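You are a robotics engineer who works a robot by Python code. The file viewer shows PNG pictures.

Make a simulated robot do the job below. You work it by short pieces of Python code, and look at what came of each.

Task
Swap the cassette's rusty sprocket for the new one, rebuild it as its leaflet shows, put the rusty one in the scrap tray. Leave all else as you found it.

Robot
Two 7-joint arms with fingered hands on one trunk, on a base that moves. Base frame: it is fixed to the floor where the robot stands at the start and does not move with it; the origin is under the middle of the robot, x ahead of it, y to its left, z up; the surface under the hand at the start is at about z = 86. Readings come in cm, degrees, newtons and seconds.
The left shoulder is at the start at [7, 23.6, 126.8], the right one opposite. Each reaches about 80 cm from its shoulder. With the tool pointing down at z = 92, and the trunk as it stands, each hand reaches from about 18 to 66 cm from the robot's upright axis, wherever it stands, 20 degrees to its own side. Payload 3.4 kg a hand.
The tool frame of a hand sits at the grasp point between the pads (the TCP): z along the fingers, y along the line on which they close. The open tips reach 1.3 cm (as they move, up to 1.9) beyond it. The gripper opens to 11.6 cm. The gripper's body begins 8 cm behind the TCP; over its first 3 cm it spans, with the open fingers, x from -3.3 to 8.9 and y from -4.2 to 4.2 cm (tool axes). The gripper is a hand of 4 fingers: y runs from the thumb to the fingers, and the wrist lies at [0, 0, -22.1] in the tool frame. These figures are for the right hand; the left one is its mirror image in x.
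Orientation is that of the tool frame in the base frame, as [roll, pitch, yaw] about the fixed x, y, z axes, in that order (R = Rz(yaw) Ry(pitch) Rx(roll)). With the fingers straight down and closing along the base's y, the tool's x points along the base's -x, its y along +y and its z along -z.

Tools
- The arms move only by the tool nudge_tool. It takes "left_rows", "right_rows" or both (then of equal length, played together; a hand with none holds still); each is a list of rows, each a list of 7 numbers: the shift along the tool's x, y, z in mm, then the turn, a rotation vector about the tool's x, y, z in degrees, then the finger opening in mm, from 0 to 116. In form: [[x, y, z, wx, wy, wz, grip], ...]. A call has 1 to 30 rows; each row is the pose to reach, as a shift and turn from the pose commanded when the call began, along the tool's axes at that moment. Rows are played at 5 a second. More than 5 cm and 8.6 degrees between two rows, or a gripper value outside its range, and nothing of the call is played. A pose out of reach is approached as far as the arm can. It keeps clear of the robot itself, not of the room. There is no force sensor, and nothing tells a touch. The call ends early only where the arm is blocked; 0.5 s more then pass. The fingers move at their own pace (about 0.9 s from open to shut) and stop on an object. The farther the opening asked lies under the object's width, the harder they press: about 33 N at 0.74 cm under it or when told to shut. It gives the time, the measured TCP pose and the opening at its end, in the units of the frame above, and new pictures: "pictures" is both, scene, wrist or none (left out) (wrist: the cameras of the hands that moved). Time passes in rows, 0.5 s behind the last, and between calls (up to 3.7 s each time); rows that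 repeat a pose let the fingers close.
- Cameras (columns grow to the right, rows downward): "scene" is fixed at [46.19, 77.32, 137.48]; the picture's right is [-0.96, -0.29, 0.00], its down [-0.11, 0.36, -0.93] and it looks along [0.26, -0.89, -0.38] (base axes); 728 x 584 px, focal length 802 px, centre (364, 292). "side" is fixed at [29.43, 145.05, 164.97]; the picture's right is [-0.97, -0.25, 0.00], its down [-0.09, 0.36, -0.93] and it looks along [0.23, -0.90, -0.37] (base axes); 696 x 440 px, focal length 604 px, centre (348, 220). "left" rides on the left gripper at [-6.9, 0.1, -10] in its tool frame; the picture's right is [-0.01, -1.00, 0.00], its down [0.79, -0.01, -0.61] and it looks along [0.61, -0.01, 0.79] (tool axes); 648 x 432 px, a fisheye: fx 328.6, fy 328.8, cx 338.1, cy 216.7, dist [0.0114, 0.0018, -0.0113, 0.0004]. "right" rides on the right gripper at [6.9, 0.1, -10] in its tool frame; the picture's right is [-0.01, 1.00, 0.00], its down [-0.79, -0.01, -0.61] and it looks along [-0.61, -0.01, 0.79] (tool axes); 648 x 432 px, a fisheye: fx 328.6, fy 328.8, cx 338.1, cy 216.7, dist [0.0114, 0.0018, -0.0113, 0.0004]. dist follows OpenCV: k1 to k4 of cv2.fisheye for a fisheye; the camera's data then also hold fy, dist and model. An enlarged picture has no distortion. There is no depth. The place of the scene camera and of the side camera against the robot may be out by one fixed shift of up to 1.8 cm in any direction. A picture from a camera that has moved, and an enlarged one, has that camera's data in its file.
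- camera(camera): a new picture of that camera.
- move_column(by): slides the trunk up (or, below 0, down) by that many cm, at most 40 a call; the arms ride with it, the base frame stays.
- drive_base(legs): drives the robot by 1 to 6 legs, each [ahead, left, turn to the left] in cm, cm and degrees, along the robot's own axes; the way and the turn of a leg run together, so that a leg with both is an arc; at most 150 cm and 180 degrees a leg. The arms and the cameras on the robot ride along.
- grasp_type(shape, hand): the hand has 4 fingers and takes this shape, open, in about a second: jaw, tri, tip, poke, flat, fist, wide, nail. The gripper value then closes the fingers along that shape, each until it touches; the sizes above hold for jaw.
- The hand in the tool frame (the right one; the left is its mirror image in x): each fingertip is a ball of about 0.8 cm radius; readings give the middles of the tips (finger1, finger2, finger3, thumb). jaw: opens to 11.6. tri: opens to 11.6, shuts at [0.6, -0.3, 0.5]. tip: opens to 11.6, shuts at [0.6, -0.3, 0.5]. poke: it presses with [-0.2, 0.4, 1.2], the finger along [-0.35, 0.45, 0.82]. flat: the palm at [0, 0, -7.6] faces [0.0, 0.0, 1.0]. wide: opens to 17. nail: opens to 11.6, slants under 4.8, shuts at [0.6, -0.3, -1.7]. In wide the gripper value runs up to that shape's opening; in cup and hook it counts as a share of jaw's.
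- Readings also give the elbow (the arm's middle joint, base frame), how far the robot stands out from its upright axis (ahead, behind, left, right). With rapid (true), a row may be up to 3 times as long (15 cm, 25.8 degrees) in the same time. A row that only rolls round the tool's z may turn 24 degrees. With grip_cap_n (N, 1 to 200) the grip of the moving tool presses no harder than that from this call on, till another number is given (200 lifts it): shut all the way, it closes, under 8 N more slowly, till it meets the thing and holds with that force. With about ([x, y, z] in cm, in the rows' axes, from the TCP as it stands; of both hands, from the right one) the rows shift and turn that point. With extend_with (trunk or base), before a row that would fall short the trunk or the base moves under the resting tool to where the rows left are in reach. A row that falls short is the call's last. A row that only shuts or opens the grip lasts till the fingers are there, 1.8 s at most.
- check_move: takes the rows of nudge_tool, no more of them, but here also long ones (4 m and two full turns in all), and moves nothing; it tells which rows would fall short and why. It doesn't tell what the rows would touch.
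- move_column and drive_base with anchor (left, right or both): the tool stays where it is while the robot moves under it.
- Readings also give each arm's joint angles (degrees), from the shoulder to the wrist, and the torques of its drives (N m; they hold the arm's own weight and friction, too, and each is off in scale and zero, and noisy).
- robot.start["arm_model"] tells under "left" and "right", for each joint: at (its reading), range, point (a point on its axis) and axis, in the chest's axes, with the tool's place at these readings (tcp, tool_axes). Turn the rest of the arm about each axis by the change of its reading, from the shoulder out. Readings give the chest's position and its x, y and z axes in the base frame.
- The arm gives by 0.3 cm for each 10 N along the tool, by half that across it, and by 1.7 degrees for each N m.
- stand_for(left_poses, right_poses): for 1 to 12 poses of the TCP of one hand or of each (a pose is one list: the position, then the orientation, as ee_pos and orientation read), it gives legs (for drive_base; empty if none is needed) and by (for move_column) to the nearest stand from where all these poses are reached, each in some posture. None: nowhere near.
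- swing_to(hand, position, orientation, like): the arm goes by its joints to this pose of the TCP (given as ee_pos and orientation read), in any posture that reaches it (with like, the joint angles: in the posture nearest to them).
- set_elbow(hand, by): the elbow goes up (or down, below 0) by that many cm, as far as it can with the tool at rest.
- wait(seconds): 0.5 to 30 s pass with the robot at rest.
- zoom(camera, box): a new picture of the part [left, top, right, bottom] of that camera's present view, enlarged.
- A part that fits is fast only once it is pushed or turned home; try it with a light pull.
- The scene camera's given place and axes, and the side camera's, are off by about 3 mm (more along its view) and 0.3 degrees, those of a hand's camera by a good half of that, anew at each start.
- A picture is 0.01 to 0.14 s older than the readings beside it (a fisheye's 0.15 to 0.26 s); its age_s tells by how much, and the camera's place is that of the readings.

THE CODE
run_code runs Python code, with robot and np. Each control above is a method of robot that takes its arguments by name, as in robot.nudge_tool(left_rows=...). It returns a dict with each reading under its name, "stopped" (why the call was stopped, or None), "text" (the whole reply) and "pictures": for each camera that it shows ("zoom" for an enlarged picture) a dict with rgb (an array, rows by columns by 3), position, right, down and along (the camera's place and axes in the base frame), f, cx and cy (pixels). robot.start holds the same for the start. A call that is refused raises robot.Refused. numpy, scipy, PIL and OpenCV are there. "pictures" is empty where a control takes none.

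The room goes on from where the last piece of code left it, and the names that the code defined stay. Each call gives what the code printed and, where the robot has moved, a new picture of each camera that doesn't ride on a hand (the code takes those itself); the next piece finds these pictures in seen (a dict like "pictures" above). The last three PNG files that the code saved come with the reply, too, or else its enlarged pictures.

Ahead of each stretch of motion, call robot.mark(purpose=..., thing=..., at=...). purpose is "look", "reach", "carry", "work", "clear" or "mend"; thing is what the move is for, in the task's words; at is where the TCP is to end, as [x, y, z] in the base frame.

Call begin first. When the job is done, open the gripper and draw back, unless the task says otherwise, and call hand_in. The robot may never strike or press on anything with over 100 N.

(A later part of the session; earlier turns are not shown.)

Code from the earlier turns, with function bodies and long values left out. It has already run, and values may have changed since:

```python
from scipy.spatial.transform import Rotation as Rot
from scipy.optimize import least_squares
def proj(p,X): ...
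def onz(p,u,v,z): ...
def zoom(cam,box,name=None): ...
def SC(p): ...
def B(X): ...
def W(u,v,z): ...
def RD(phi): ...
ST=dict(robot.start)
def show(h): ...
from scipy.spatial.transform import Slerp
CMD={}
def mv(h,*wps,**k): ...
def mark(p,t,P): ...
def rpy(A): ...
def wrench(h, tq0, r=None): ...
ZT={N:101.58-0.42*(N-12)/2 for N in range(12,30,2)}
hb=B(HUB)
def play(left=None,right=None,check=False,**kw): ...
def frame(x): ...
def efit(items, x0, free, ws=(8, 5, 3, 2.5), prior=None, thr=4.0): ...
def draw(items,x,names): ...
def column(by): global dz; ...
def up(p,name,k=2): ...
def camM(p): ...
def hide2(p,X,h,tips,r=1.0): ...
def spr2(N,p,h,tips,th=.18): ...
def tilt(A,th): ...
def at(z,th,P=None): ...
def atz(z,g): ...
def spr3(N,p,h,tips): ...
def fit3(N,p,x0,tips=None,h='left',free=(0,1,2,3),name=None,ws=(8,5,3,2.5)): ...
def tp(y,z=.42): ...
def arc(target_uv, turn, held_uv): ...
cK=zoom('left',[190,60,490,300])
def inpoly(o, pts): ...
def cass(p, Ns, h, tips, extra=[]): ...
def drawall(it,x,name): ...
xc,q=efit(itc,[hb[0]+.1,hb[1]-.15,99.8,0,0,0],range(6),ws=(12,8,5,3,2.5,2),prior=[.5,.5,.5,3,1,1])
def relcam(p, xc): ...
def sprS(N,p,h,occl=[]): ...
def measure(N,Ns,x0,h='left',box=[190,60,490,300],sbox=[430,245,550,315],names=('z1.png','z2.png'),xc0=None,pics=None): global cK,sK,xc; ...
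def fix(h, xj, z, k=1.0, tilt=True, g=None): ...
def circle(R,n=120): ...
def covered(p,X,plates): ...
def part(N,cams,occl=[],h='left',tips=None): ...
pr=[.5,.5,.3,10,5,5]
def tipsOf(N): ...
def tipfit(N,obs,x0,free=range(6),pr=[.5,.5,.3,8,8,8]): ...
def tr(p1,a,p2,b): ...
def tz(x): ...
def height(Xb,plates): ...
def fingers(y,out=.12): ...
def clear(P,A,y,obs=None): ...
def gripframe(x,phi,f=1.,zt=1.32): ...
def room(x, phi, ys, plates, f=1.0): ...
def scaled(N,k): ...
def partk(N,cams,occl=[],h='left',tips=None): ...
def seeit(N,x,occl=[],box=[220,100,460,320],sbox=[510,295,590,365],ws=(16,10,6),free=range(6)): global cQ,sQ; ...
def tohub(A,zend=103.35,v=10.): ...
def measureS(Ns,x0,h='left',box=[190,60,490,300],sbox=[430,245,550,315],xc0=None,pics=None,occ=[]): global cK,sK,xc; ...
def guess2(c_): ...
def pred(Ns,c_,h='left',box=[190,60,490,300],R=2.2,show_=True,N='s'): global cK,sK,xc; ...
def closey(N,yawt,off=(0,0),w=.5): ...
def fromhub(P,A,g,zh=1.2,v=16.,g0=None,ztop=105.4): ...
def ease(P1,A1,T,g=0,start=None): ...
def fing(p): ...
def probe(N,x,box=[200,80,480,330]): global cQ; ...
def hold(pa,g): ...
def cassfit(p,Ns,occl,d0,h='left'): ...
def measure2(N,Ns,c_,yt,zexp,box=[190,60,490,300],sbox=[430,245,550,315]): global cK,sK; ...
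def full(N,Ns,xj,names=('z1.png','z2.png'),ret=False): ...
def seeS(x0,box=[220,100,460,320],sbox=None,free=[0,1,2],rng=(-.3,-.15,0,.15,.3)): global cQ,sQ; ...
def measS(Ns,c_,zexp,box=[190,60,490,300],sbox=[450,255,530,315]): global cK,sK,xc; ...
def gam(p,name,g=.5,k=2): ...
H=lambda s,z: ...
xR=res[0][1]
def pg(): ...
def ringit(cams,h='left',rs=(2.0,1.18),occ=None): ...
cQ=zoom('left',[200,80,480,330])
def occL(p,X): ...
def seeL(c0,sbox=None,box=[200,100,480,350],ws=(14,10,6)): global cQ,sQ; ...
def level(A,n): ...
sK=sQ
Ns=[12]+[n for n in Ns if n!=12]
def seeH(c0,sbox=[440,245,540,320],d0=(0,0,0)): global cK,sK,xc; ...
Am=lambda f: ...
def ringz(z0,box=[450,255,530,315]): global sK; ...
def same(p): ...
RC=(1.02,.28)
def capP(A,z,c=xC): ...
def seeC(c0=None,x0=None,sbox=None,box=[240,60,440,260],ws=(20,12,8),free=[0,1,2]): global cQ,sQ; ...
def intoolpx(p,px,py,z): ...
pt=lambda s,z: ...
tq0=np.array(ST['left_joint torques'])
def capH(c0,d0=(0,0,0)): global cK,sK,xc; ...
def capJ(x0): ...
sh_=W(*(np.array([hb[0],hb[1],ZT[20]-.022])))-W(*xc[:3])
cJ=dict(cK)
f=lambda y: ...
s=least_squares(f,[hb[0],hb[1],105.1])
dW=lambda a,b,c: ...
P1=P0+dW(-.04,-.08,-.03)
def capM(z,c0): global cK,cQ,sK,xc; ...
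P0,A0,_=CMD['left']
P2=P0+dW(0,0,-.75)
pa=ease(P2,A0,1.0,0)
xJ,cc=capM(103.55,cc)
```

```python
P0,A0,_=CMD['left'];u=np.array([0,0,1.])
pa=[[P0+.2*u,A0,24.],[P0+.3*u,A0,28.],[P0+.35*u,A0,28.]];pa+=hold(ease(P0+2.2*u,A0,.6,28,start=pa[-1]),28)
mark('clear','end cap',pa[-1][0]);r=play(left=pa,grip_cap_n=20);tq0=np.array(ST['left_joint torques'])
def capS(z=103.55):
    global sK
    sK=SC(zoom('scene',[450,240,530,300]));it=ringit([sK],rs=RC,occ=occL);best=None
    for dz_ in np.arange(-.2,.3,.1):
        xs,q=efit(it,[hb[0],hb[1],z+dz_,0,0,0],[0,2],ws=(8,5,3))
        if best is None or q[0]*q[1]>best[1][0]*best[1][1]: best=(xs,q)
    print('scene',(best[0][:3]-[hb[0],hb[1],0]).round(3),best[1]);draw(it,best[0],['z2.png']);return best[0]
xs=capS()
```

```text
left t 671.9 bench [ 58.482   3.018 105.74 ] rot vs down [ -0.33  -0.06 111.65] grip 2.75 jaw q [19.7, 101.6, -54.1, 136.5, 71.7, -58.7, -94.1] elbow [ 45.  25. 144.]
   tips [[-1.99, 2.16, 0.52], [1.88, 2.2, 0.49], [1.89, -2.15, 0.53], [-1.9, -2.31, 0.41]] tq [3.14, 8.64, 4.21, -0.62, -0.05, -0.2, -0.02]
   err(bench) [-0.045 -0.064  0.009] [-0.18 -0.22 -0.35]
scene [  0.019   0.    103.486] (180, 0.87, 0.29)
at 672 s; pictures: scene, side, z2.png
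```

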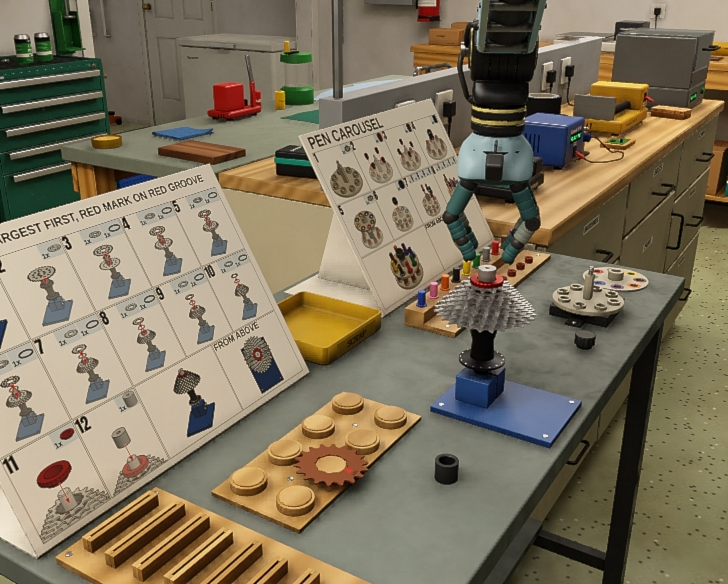

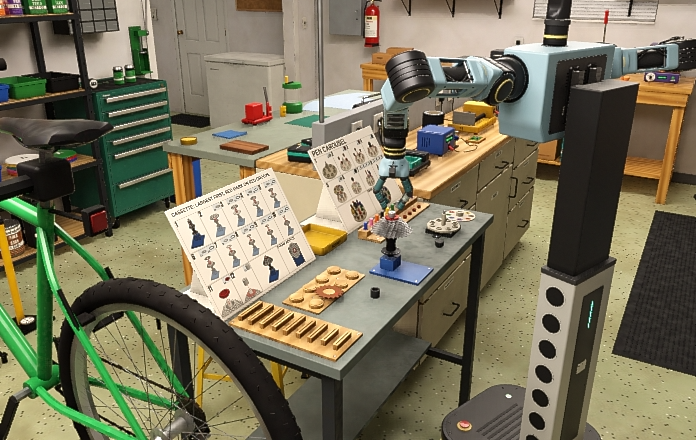

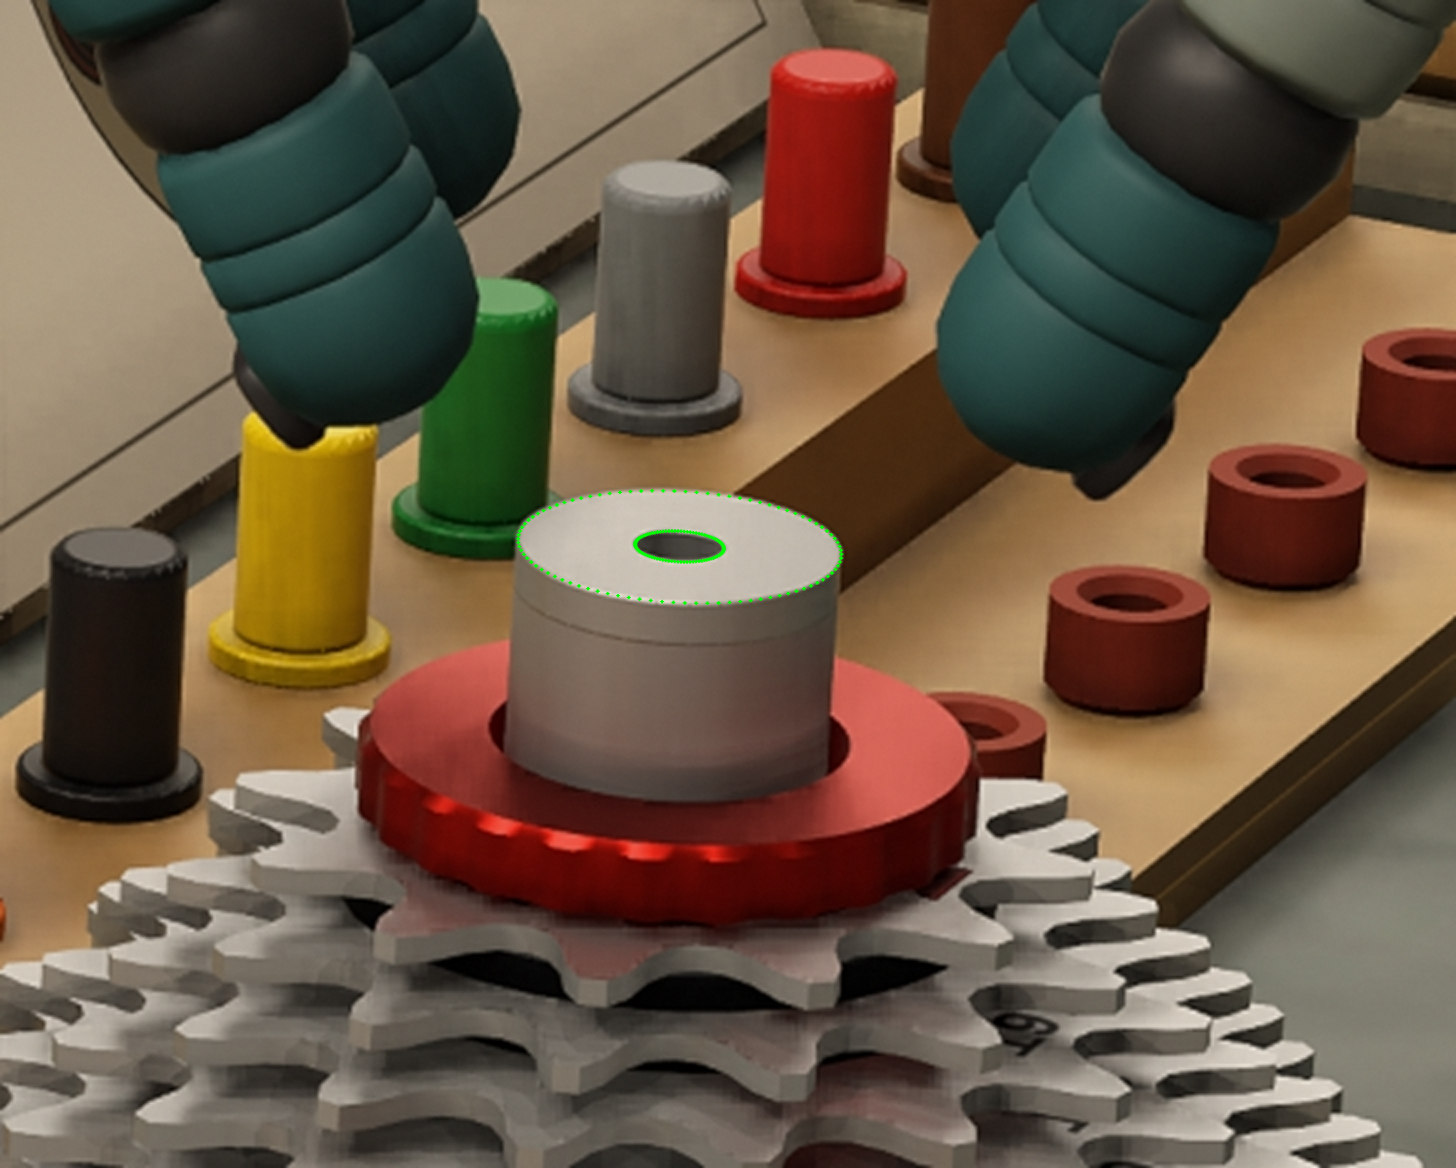

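```python
P0,A0,_=CMD['left'];b=B(P0);P1=P0+(104.65-b[2])*u;mark('work','end cap',P1)
pa=[[P0,A0,14.],[P0-.1*u,A0,0.]];pa+=ease(P1,A0,.8,0,start=pa[-1])
r=play(left=pa,grip_cap_n=10);print(wrench('left',tq0));xs=capS()
print(xR)
```

```text
left t 673.8 bench [ 58.417   3.063 105.02 ] rot vs down [ -0.07  -0.1  111.65] grip 0.01 jaw q [19.0, 100.4, -54.4, 135.6, 70.2, -58.8, -93.7] elbow [ 45.  25. 144.]
   tips [[-1.86, 0.62, 0.46], [1.89, 0.54, 0.43], [1.91, -0.59, 0.38], [-1.86, -0.5, 0.4]] tq [0.57, 6.53, 1.52, -0.37, 0.08, 0.07, 0.01]
   err(bench) [-0.109 -0.02   0.37 ] [ 0.01 -0.1  -0.35]
[ -0.32  -2.29 -12.33   0.15  -0.12   0.01]
scene [  0.006   0.    103.473] (72, 0.56, 0.68)
[64.227 28.06  87.7    0.591  3.096 -1.825]
at 674 s; pictures: scene, side, z2.png
```

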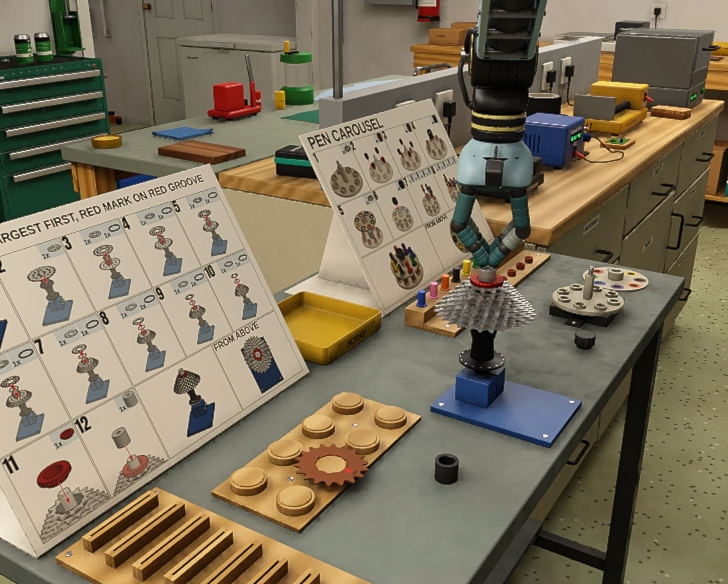

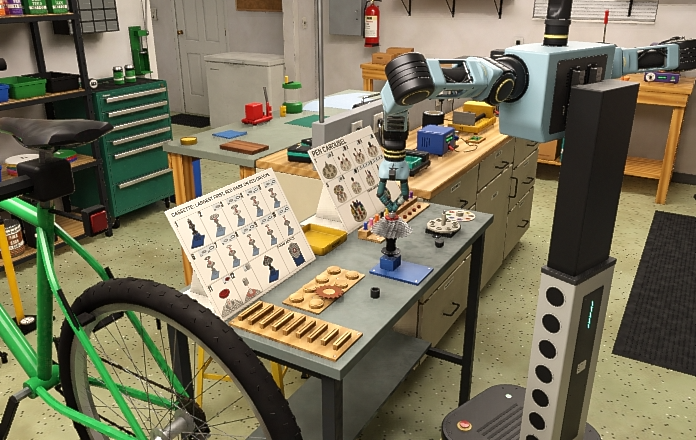

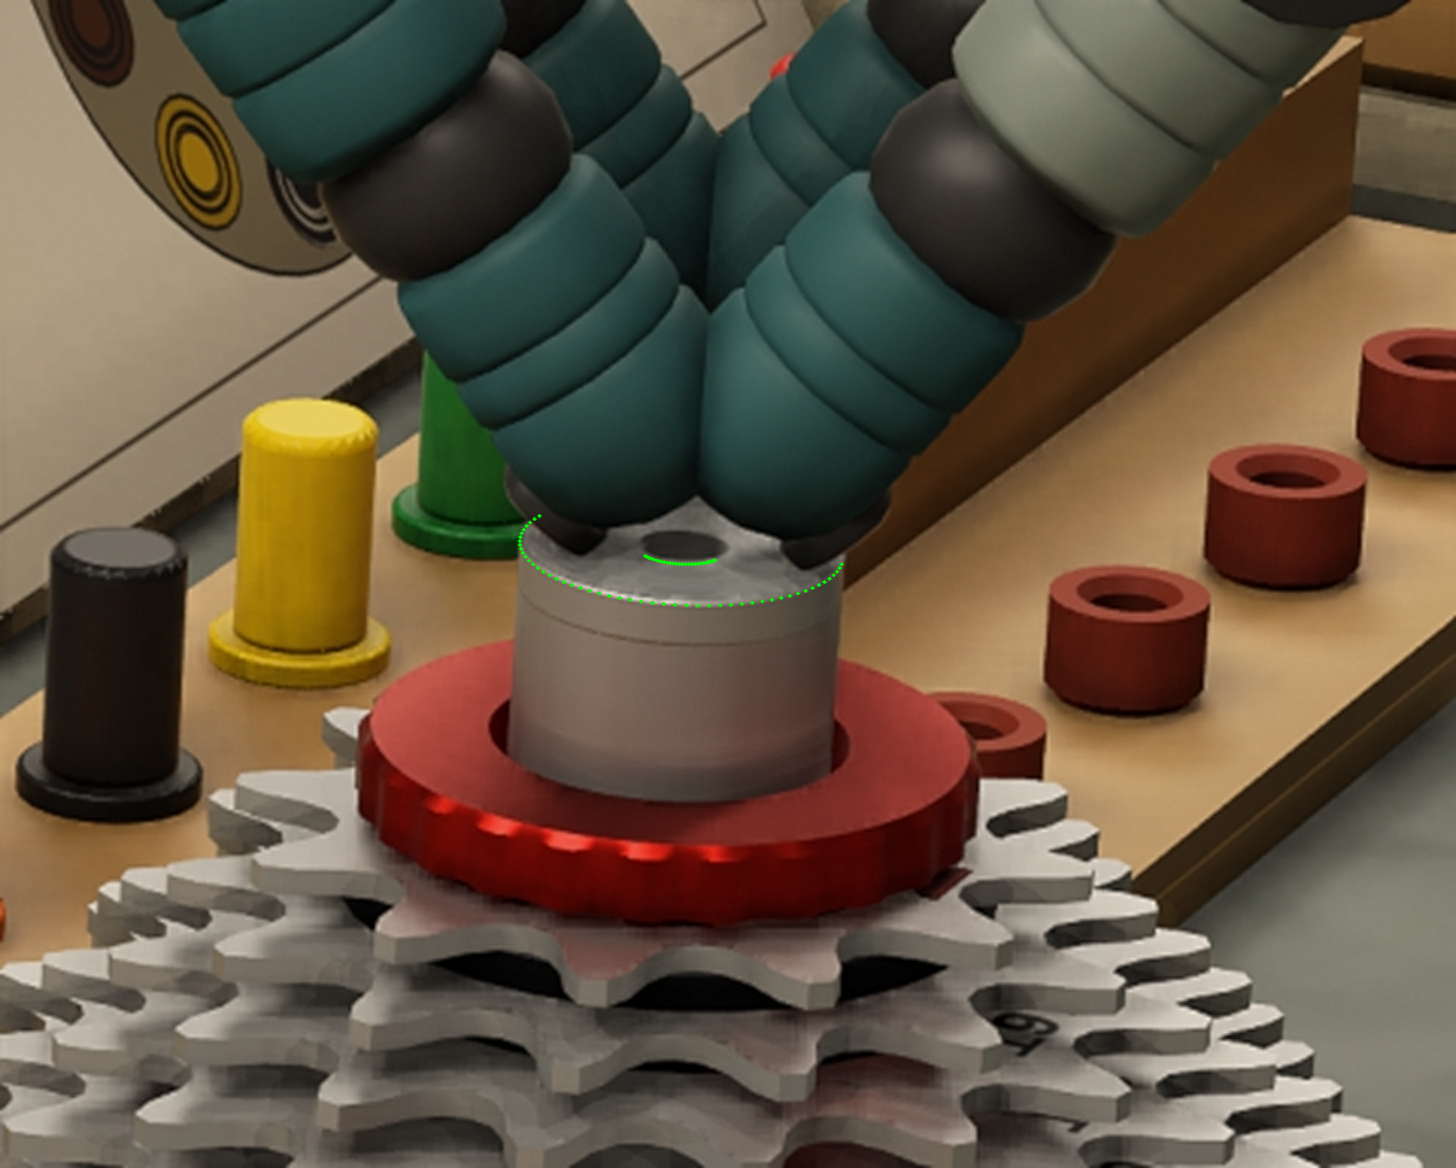

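```python
show('right');print(ST['right_ee_pos'],ST['right_elbow'],B(np.array(ST['right_ee_pos'])),ST['trunk travel left (down, up)'],ST['chest position'])
sR=SC(zoom('scene',[280,425,385,505]));up(sR,'z1.png')
sT=SC(zoom('scene',[265,270,400,378]));up(sT,'z2.png')
def pl(P,A): return [float(v) for v in np.r_[P,rpy(A)]]
for ph in (130,160,200,250):
    ps=[pl(W(64.2,28.06,88.3),RD(ph)),pl(W(64.2,28.06,94),RD(ph)),pl(W(74,14,94),RD(ph)),pl(W(85,1,93),RD(ph)),pl(W(85,1,88),RD(ph))]
    r=robot.stand_for(left_poses=ps);print(ph,r['text'][:300])
```

```text
right t 673.8 bench [ 22.529 -76.262 114.87 ] rot vs down [   0.33   -0.17 -145.05] grip 5.98 nail q [80.2, 130.7, -92.1, 125.5, -90.4, 78.3, -150.2] elbow [ -3. -61. 143.]
   tips [[1.9, 3.84, -0.71], [-1.89, 3.78, -0.61], [-1.85, -3.79, -0.7], [1.87, -3.81, -0.52]] tq [-1.29, 0.94, 5.89, -0.19, 0.08, 0.0, 0.06]
[1.26, -79.51, 114.87] [-19.67, -57.73, 143.38] [ 22.529 -76.262 114.87 ] [-91.2, 2.8] [14.1, -25.1, 140.63]
130 legs: [[7.5, 7.5, 0.0]]
by: -10.0
160 legs: [[7.5, 7.5, 0.0]]
by: -10.0
200 legs: [[7.5, 7.5, 0.0]]
by: -10.0
250 legs: [[7.5, 7.5, 0.0]]
by: -10.0
at 674 s; pictures: scene, side, z1.png, z2.png
```

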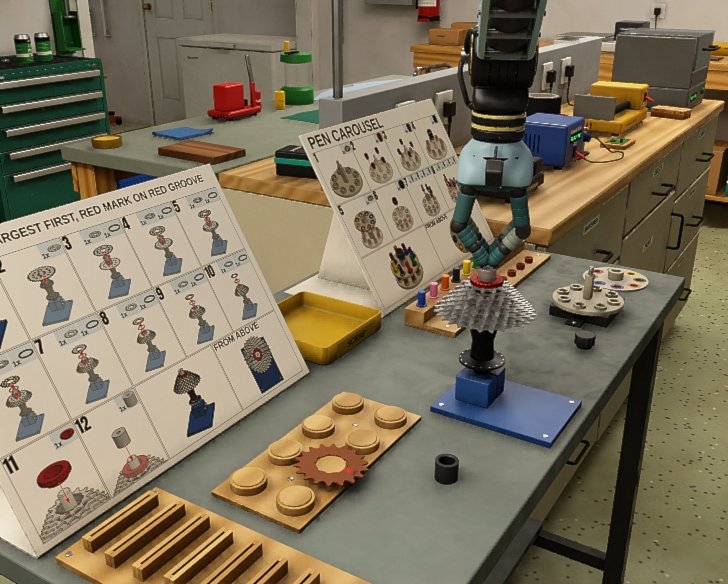

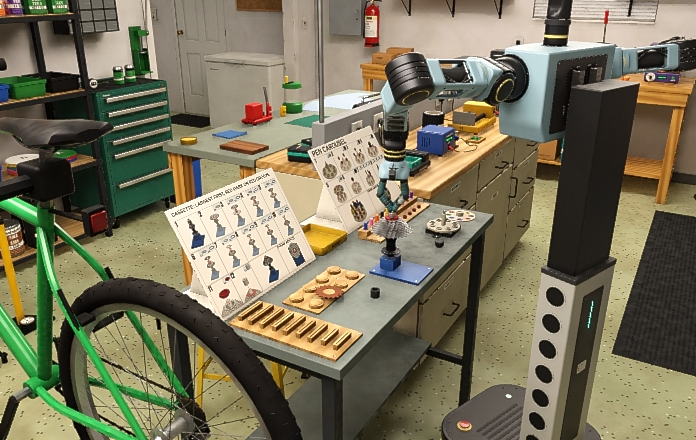

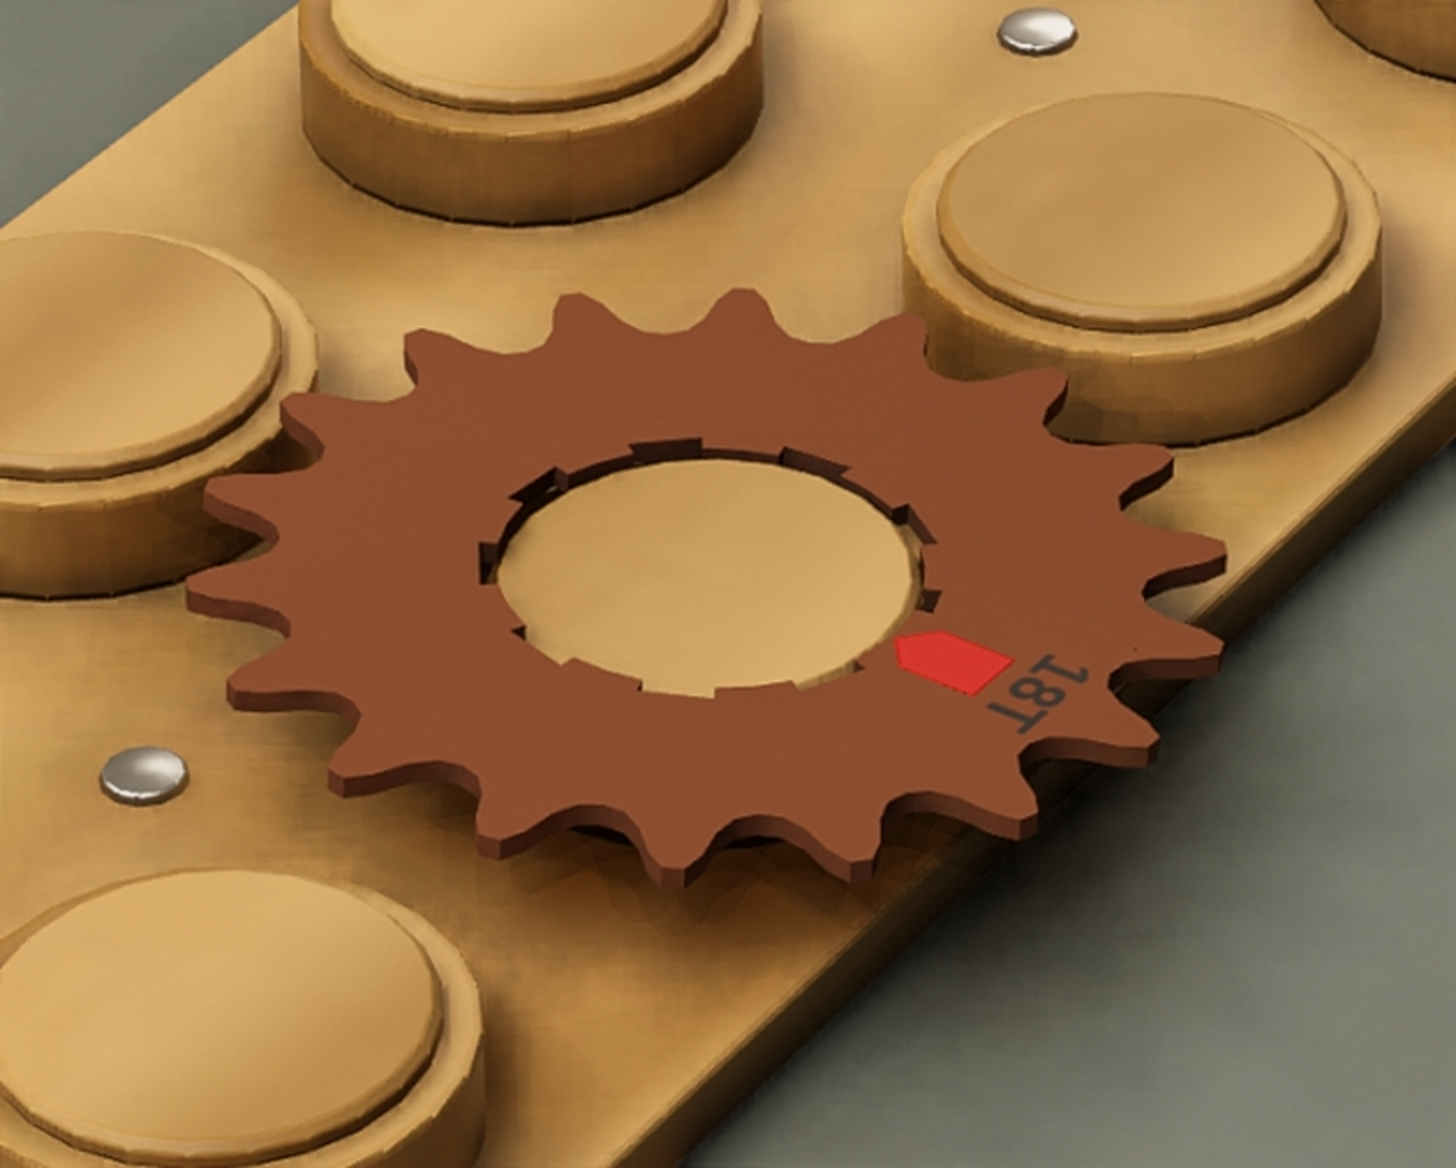

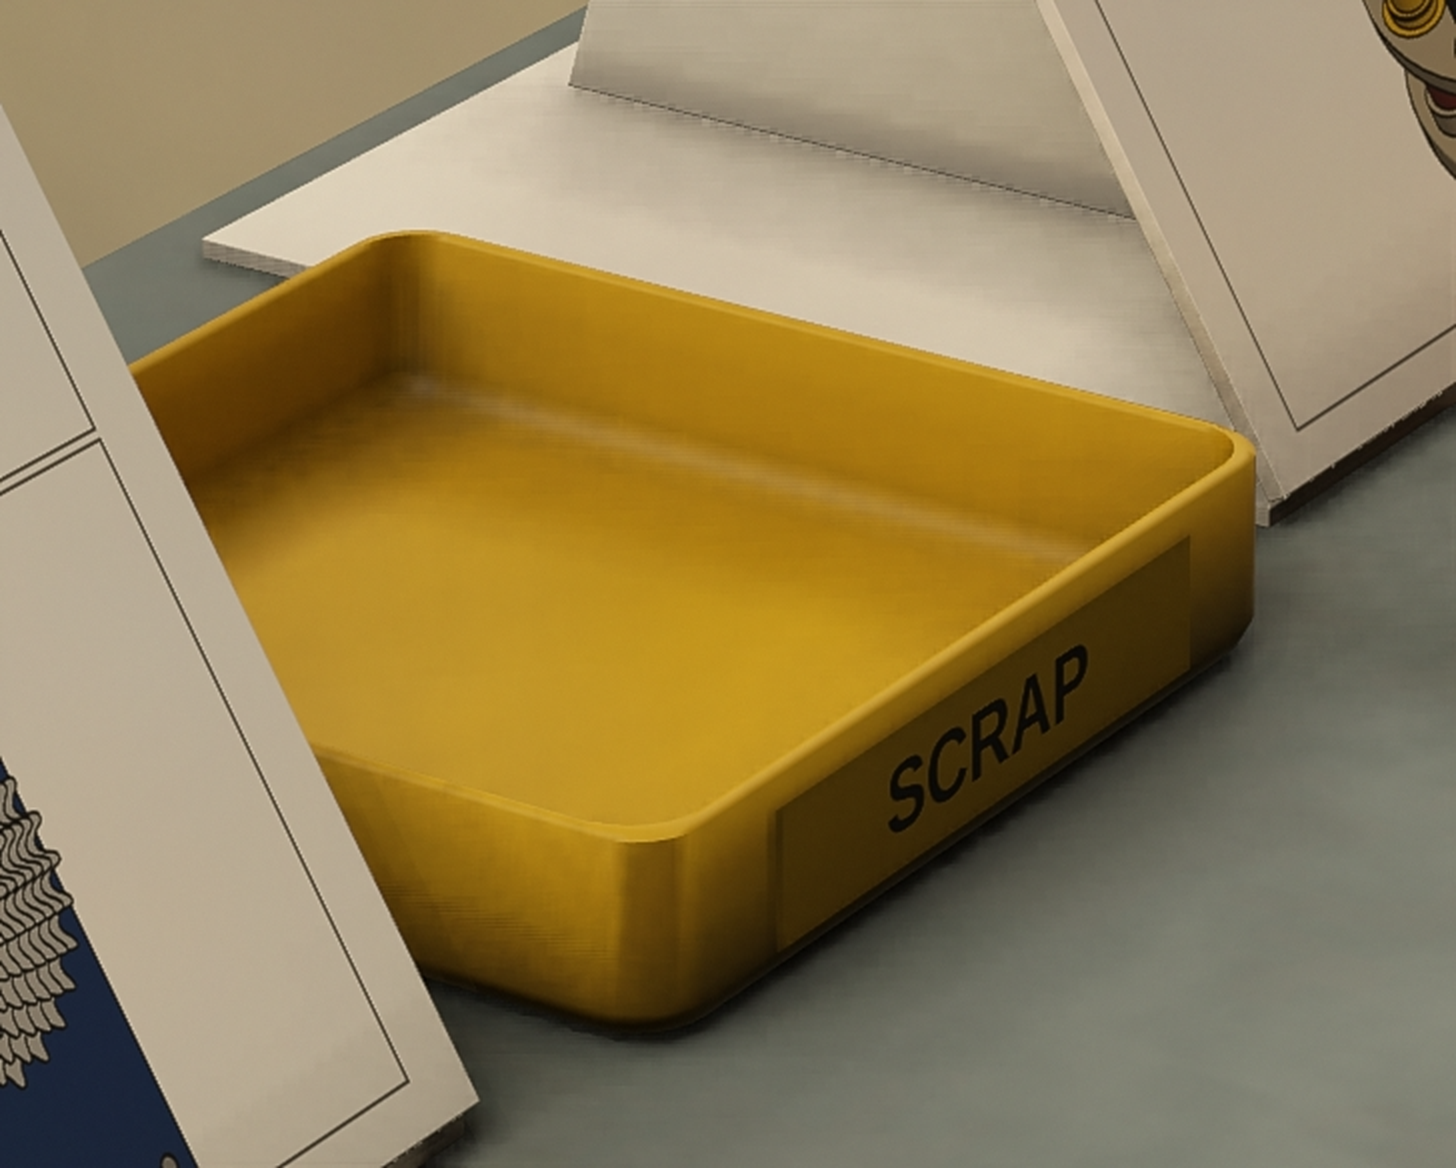

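```python
for px in ((1140,210),(80,350),(215,1005),(530,-10),(707,580)): print('peg',B(onz(sR,px[0]/2,px[1]/2,87.4)).round(2))
for px in ((660,842),(1255,445),(410,232)): print('tray',B(onz(sT,px[0]/2,px[1]/2,88.8)).round(2))
for px in ((465,1150),(1265,527)): print('leaflet foot',B(onz(sT,px[0]/2,px[1]/2,85.75)).round(2))
it=part(18,[sR],h=None);xR2,q=efit(it,xR,[0,1,3,4,5],ws=(8,5,3),prior=pr);print(xR2.round(2),q)
def chk(wps):
    c=CMD['left'];rows=[]
    for P,A in wps: rows.append([float(v) for v in np.r_[c[1].T@(P-c[0])*10,np.degrees(Rot.from_matrix(c[1].T@A).as_rotvec()),51]])
    return robot.check_move(left_rows=rows)['text'].split('\nleft fingertips')[0]
for low in (12,15):
    A=RD(180);print(low,chk([(W(58.5,3,107),RD(115)),(W(61.5,16,107),RD(150)),(W(64.2,28,90.5+low),A),(W(64.2,28,89+low),A),(W(64.2,28,92+low),A),(W(71,14,92+low),A),(W(75,3,92+low),A),(W(85.8,.4,92+low),A),(W(85.8,.4,87.5+low),A)]))
```

```text
peg [64.34 21.8  87.4 ]
peg [70.32 27.91 87.4 ]
peg [64.4  34.08 87.4 ]
peg [70.41 21.67 87.4 ]
peg [64.39 27.87 87.4 ]
tray [78.96  7.68 88.8 ]
tray [79.03 -6.67 88.8 ]
tray [93.38 -6.76 88.8 ]
leaflet foot [79.71 10.89 85.75]
leaflet foot [ 80.98 -10.22  85.75]
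[64.22 28.06 87.7   0.49  3.14 -1.78] (482, 0.84, 0.49)
12 every row is in reach
15 every row is in reach
at 674 s; pictures: scene, side
```

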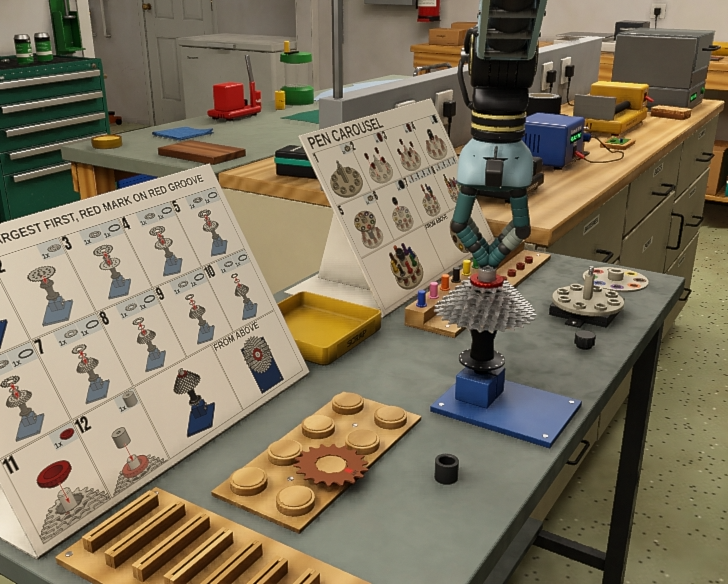

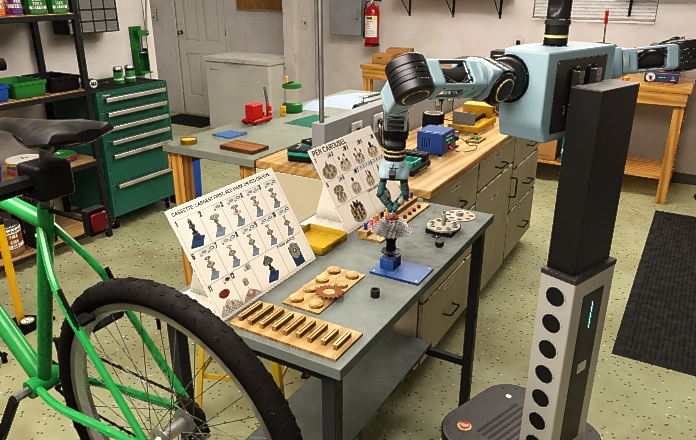

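```python
xR=xR2;nR=frame(xR)[1][:,2];ax=np.cross([0,0,1.],nR);AR=Rot.from_rotvec(ax).as_matrix()@RD(180)
P0,A0,_=CMD['left'];Ph=W(*xR[:3])+nR*3.0
Am=lambda f:Slerp([0,1],Rot.from_matrix([A0,AR]))(f).as_matrix()
pa=mv('left',(P0+2.4*u,A0,0,7),(W(61,14,107),Am(.45),30),(Ph+12*u,AR,58),v=15,w=38,blend=3)
print(len(pa),play(left=pa,check=True)[:40])
mark('reach','rusty sprocket',W(*xR[:3])+nR*1.3);r=play(left=pa)
r=column(-12);show('left');print(B(CMD['left'][0]),B(Ph),ST['chest position']);tq0=np.array(ST['left_joint torques'])
xq,c_=probe(18,xR,box=[180,60,500,330])
```

```text
13 every row is in reach
left fingertips at
left t 676.9 bench [ 64.045  27.9   102.56 ] rot vs down [ -2.51  -4.4  179.92] grip 5.76 jaw q [22.3, 109.1, -72.3, 97.2, 104.1, -40.0, -83.5] elbow [ 42.  25. 147.]
   tips [[-1.92, 3.72, 0.53], [1.94, 3.74, 0.5], [1.97, -3.76, 0.43], [-1.88, -3.71, 0.43]] tq [1.9, 12.57, 3.63, -2.45, -0.17, -0.02, -0.03]
   err(bench) [-0.085  0.008 -0.134] [-0.28  0.26 -0.01]
left t 678.9 bench [64.134 27.842 90.75 ] rot vs down [ -2.67  -4.55 179.82] grip 5.76 jaw q [23.4, 109.7, -72.8, 97.8, 103.7, -40.5, -83.2] elbow [ 42.  25. 135.]
   tips [[-1.92, 3.72, 0.53], [1.94, 3.74, 0.5], [1.97, -3.76, 0.43], [-1.88, -3.71, 0.43]] tq [1.62, 11.0, 3.73, -2.96, -0.06, -0.11, -0.08]
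[64.13  27.892 90.694] [64.13  27.892 90.694] [14.19, -25.0, 128.31]
t 678.9 open 5.76 tool [0.156 0.083 3.049] yaw 179.37 n [ 0.    -0.004] (319, 0.91, 0.26) [(173.8, 221.4), (195.9, 377.5), (437.9, 378.3), (461.5, 223.4)]
at 679 s; pictures: scene, side, z1.png
```

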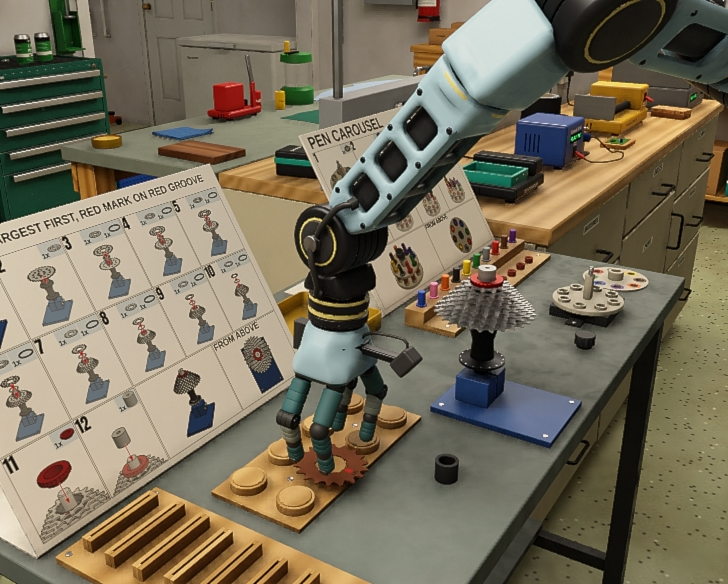

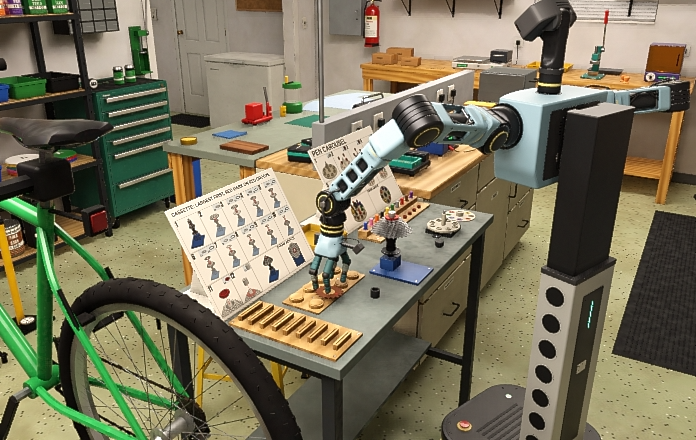

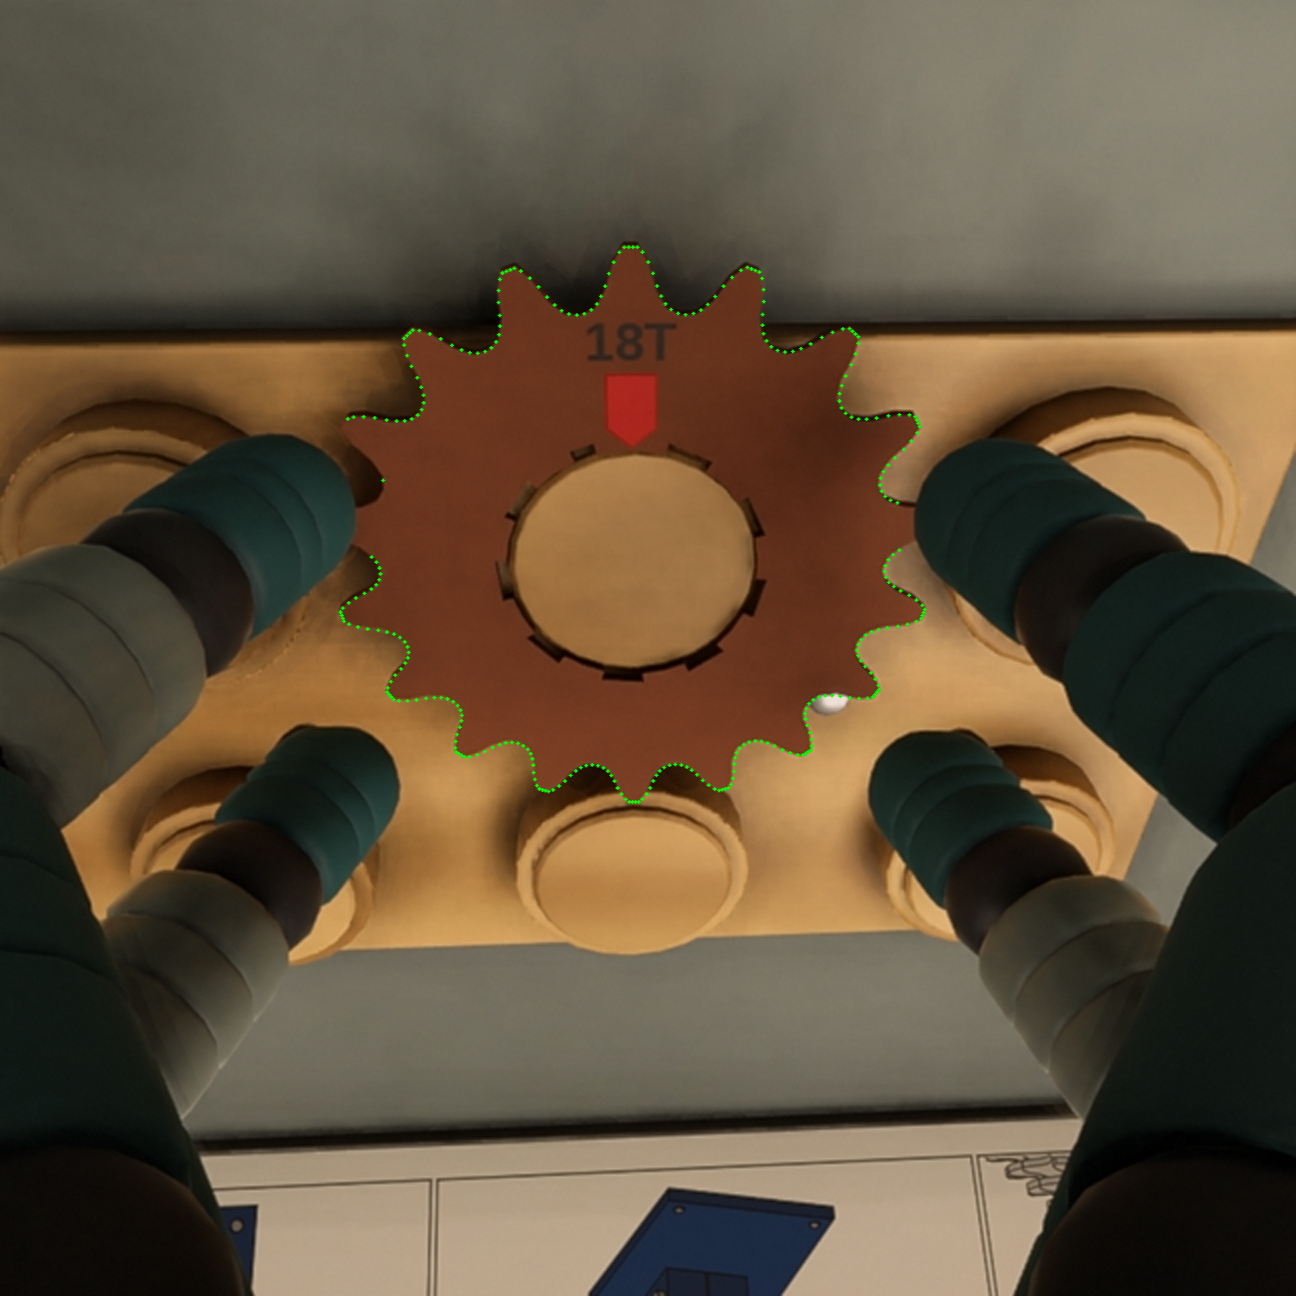

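```python
P0,A0,_=CMD['left'];Pg=P0+A0@(c_-np.array([.09,.02,1.27]));print(B(Pg))
pa=ease(Pg,A0,.8,58);pa.append(pa[-1]);r=play(left=pa);print(wrench('left',tq0))
xq,cq=probe(18,xq,box=[180,60,500,330]);sR=SC(zoom('scene',[280,425,385,505]));up(sR,'z2.png')
```

```text
[64.251 27.926 88.917]
left t 680.2 bench [64.307 27.89  88.94 ] rot vs down [ -2.67  -4.55 179.82] grip 5.8 jaw q [22.6, 106.6, -73.4, 95.4, 102.6, -39.2, -82.9] elbow [ 43.  25. 134.]
   tips [[-1.92, 3.72, 0.53], [1.94, 3.74, 0.5], [1.97, -3.76, 0.43], [-1.88, -3.71, 0.43]] tq [1.73, 11.18, 2.89, -2.4, -0.08, -0.17, -0.06]
   err(bench) [ 0.056 -0.036  0.023] [-0.21  0.14 -0.11]
[-1.14 -0.69 -0.07  0.1  -0.14  0.  ]
t 680.2 open 5.8 tool [0.096 0.046 1.378] yaw 179.29 n [0.004 0.   ] (268, 0.94, 0.25) [(173.4, 221.4), (195.6, 381.9), (439.0, 381.0), (462.9, 224.0)]
at 680 s; pictures: scene, side, z1.png, z2.png
```

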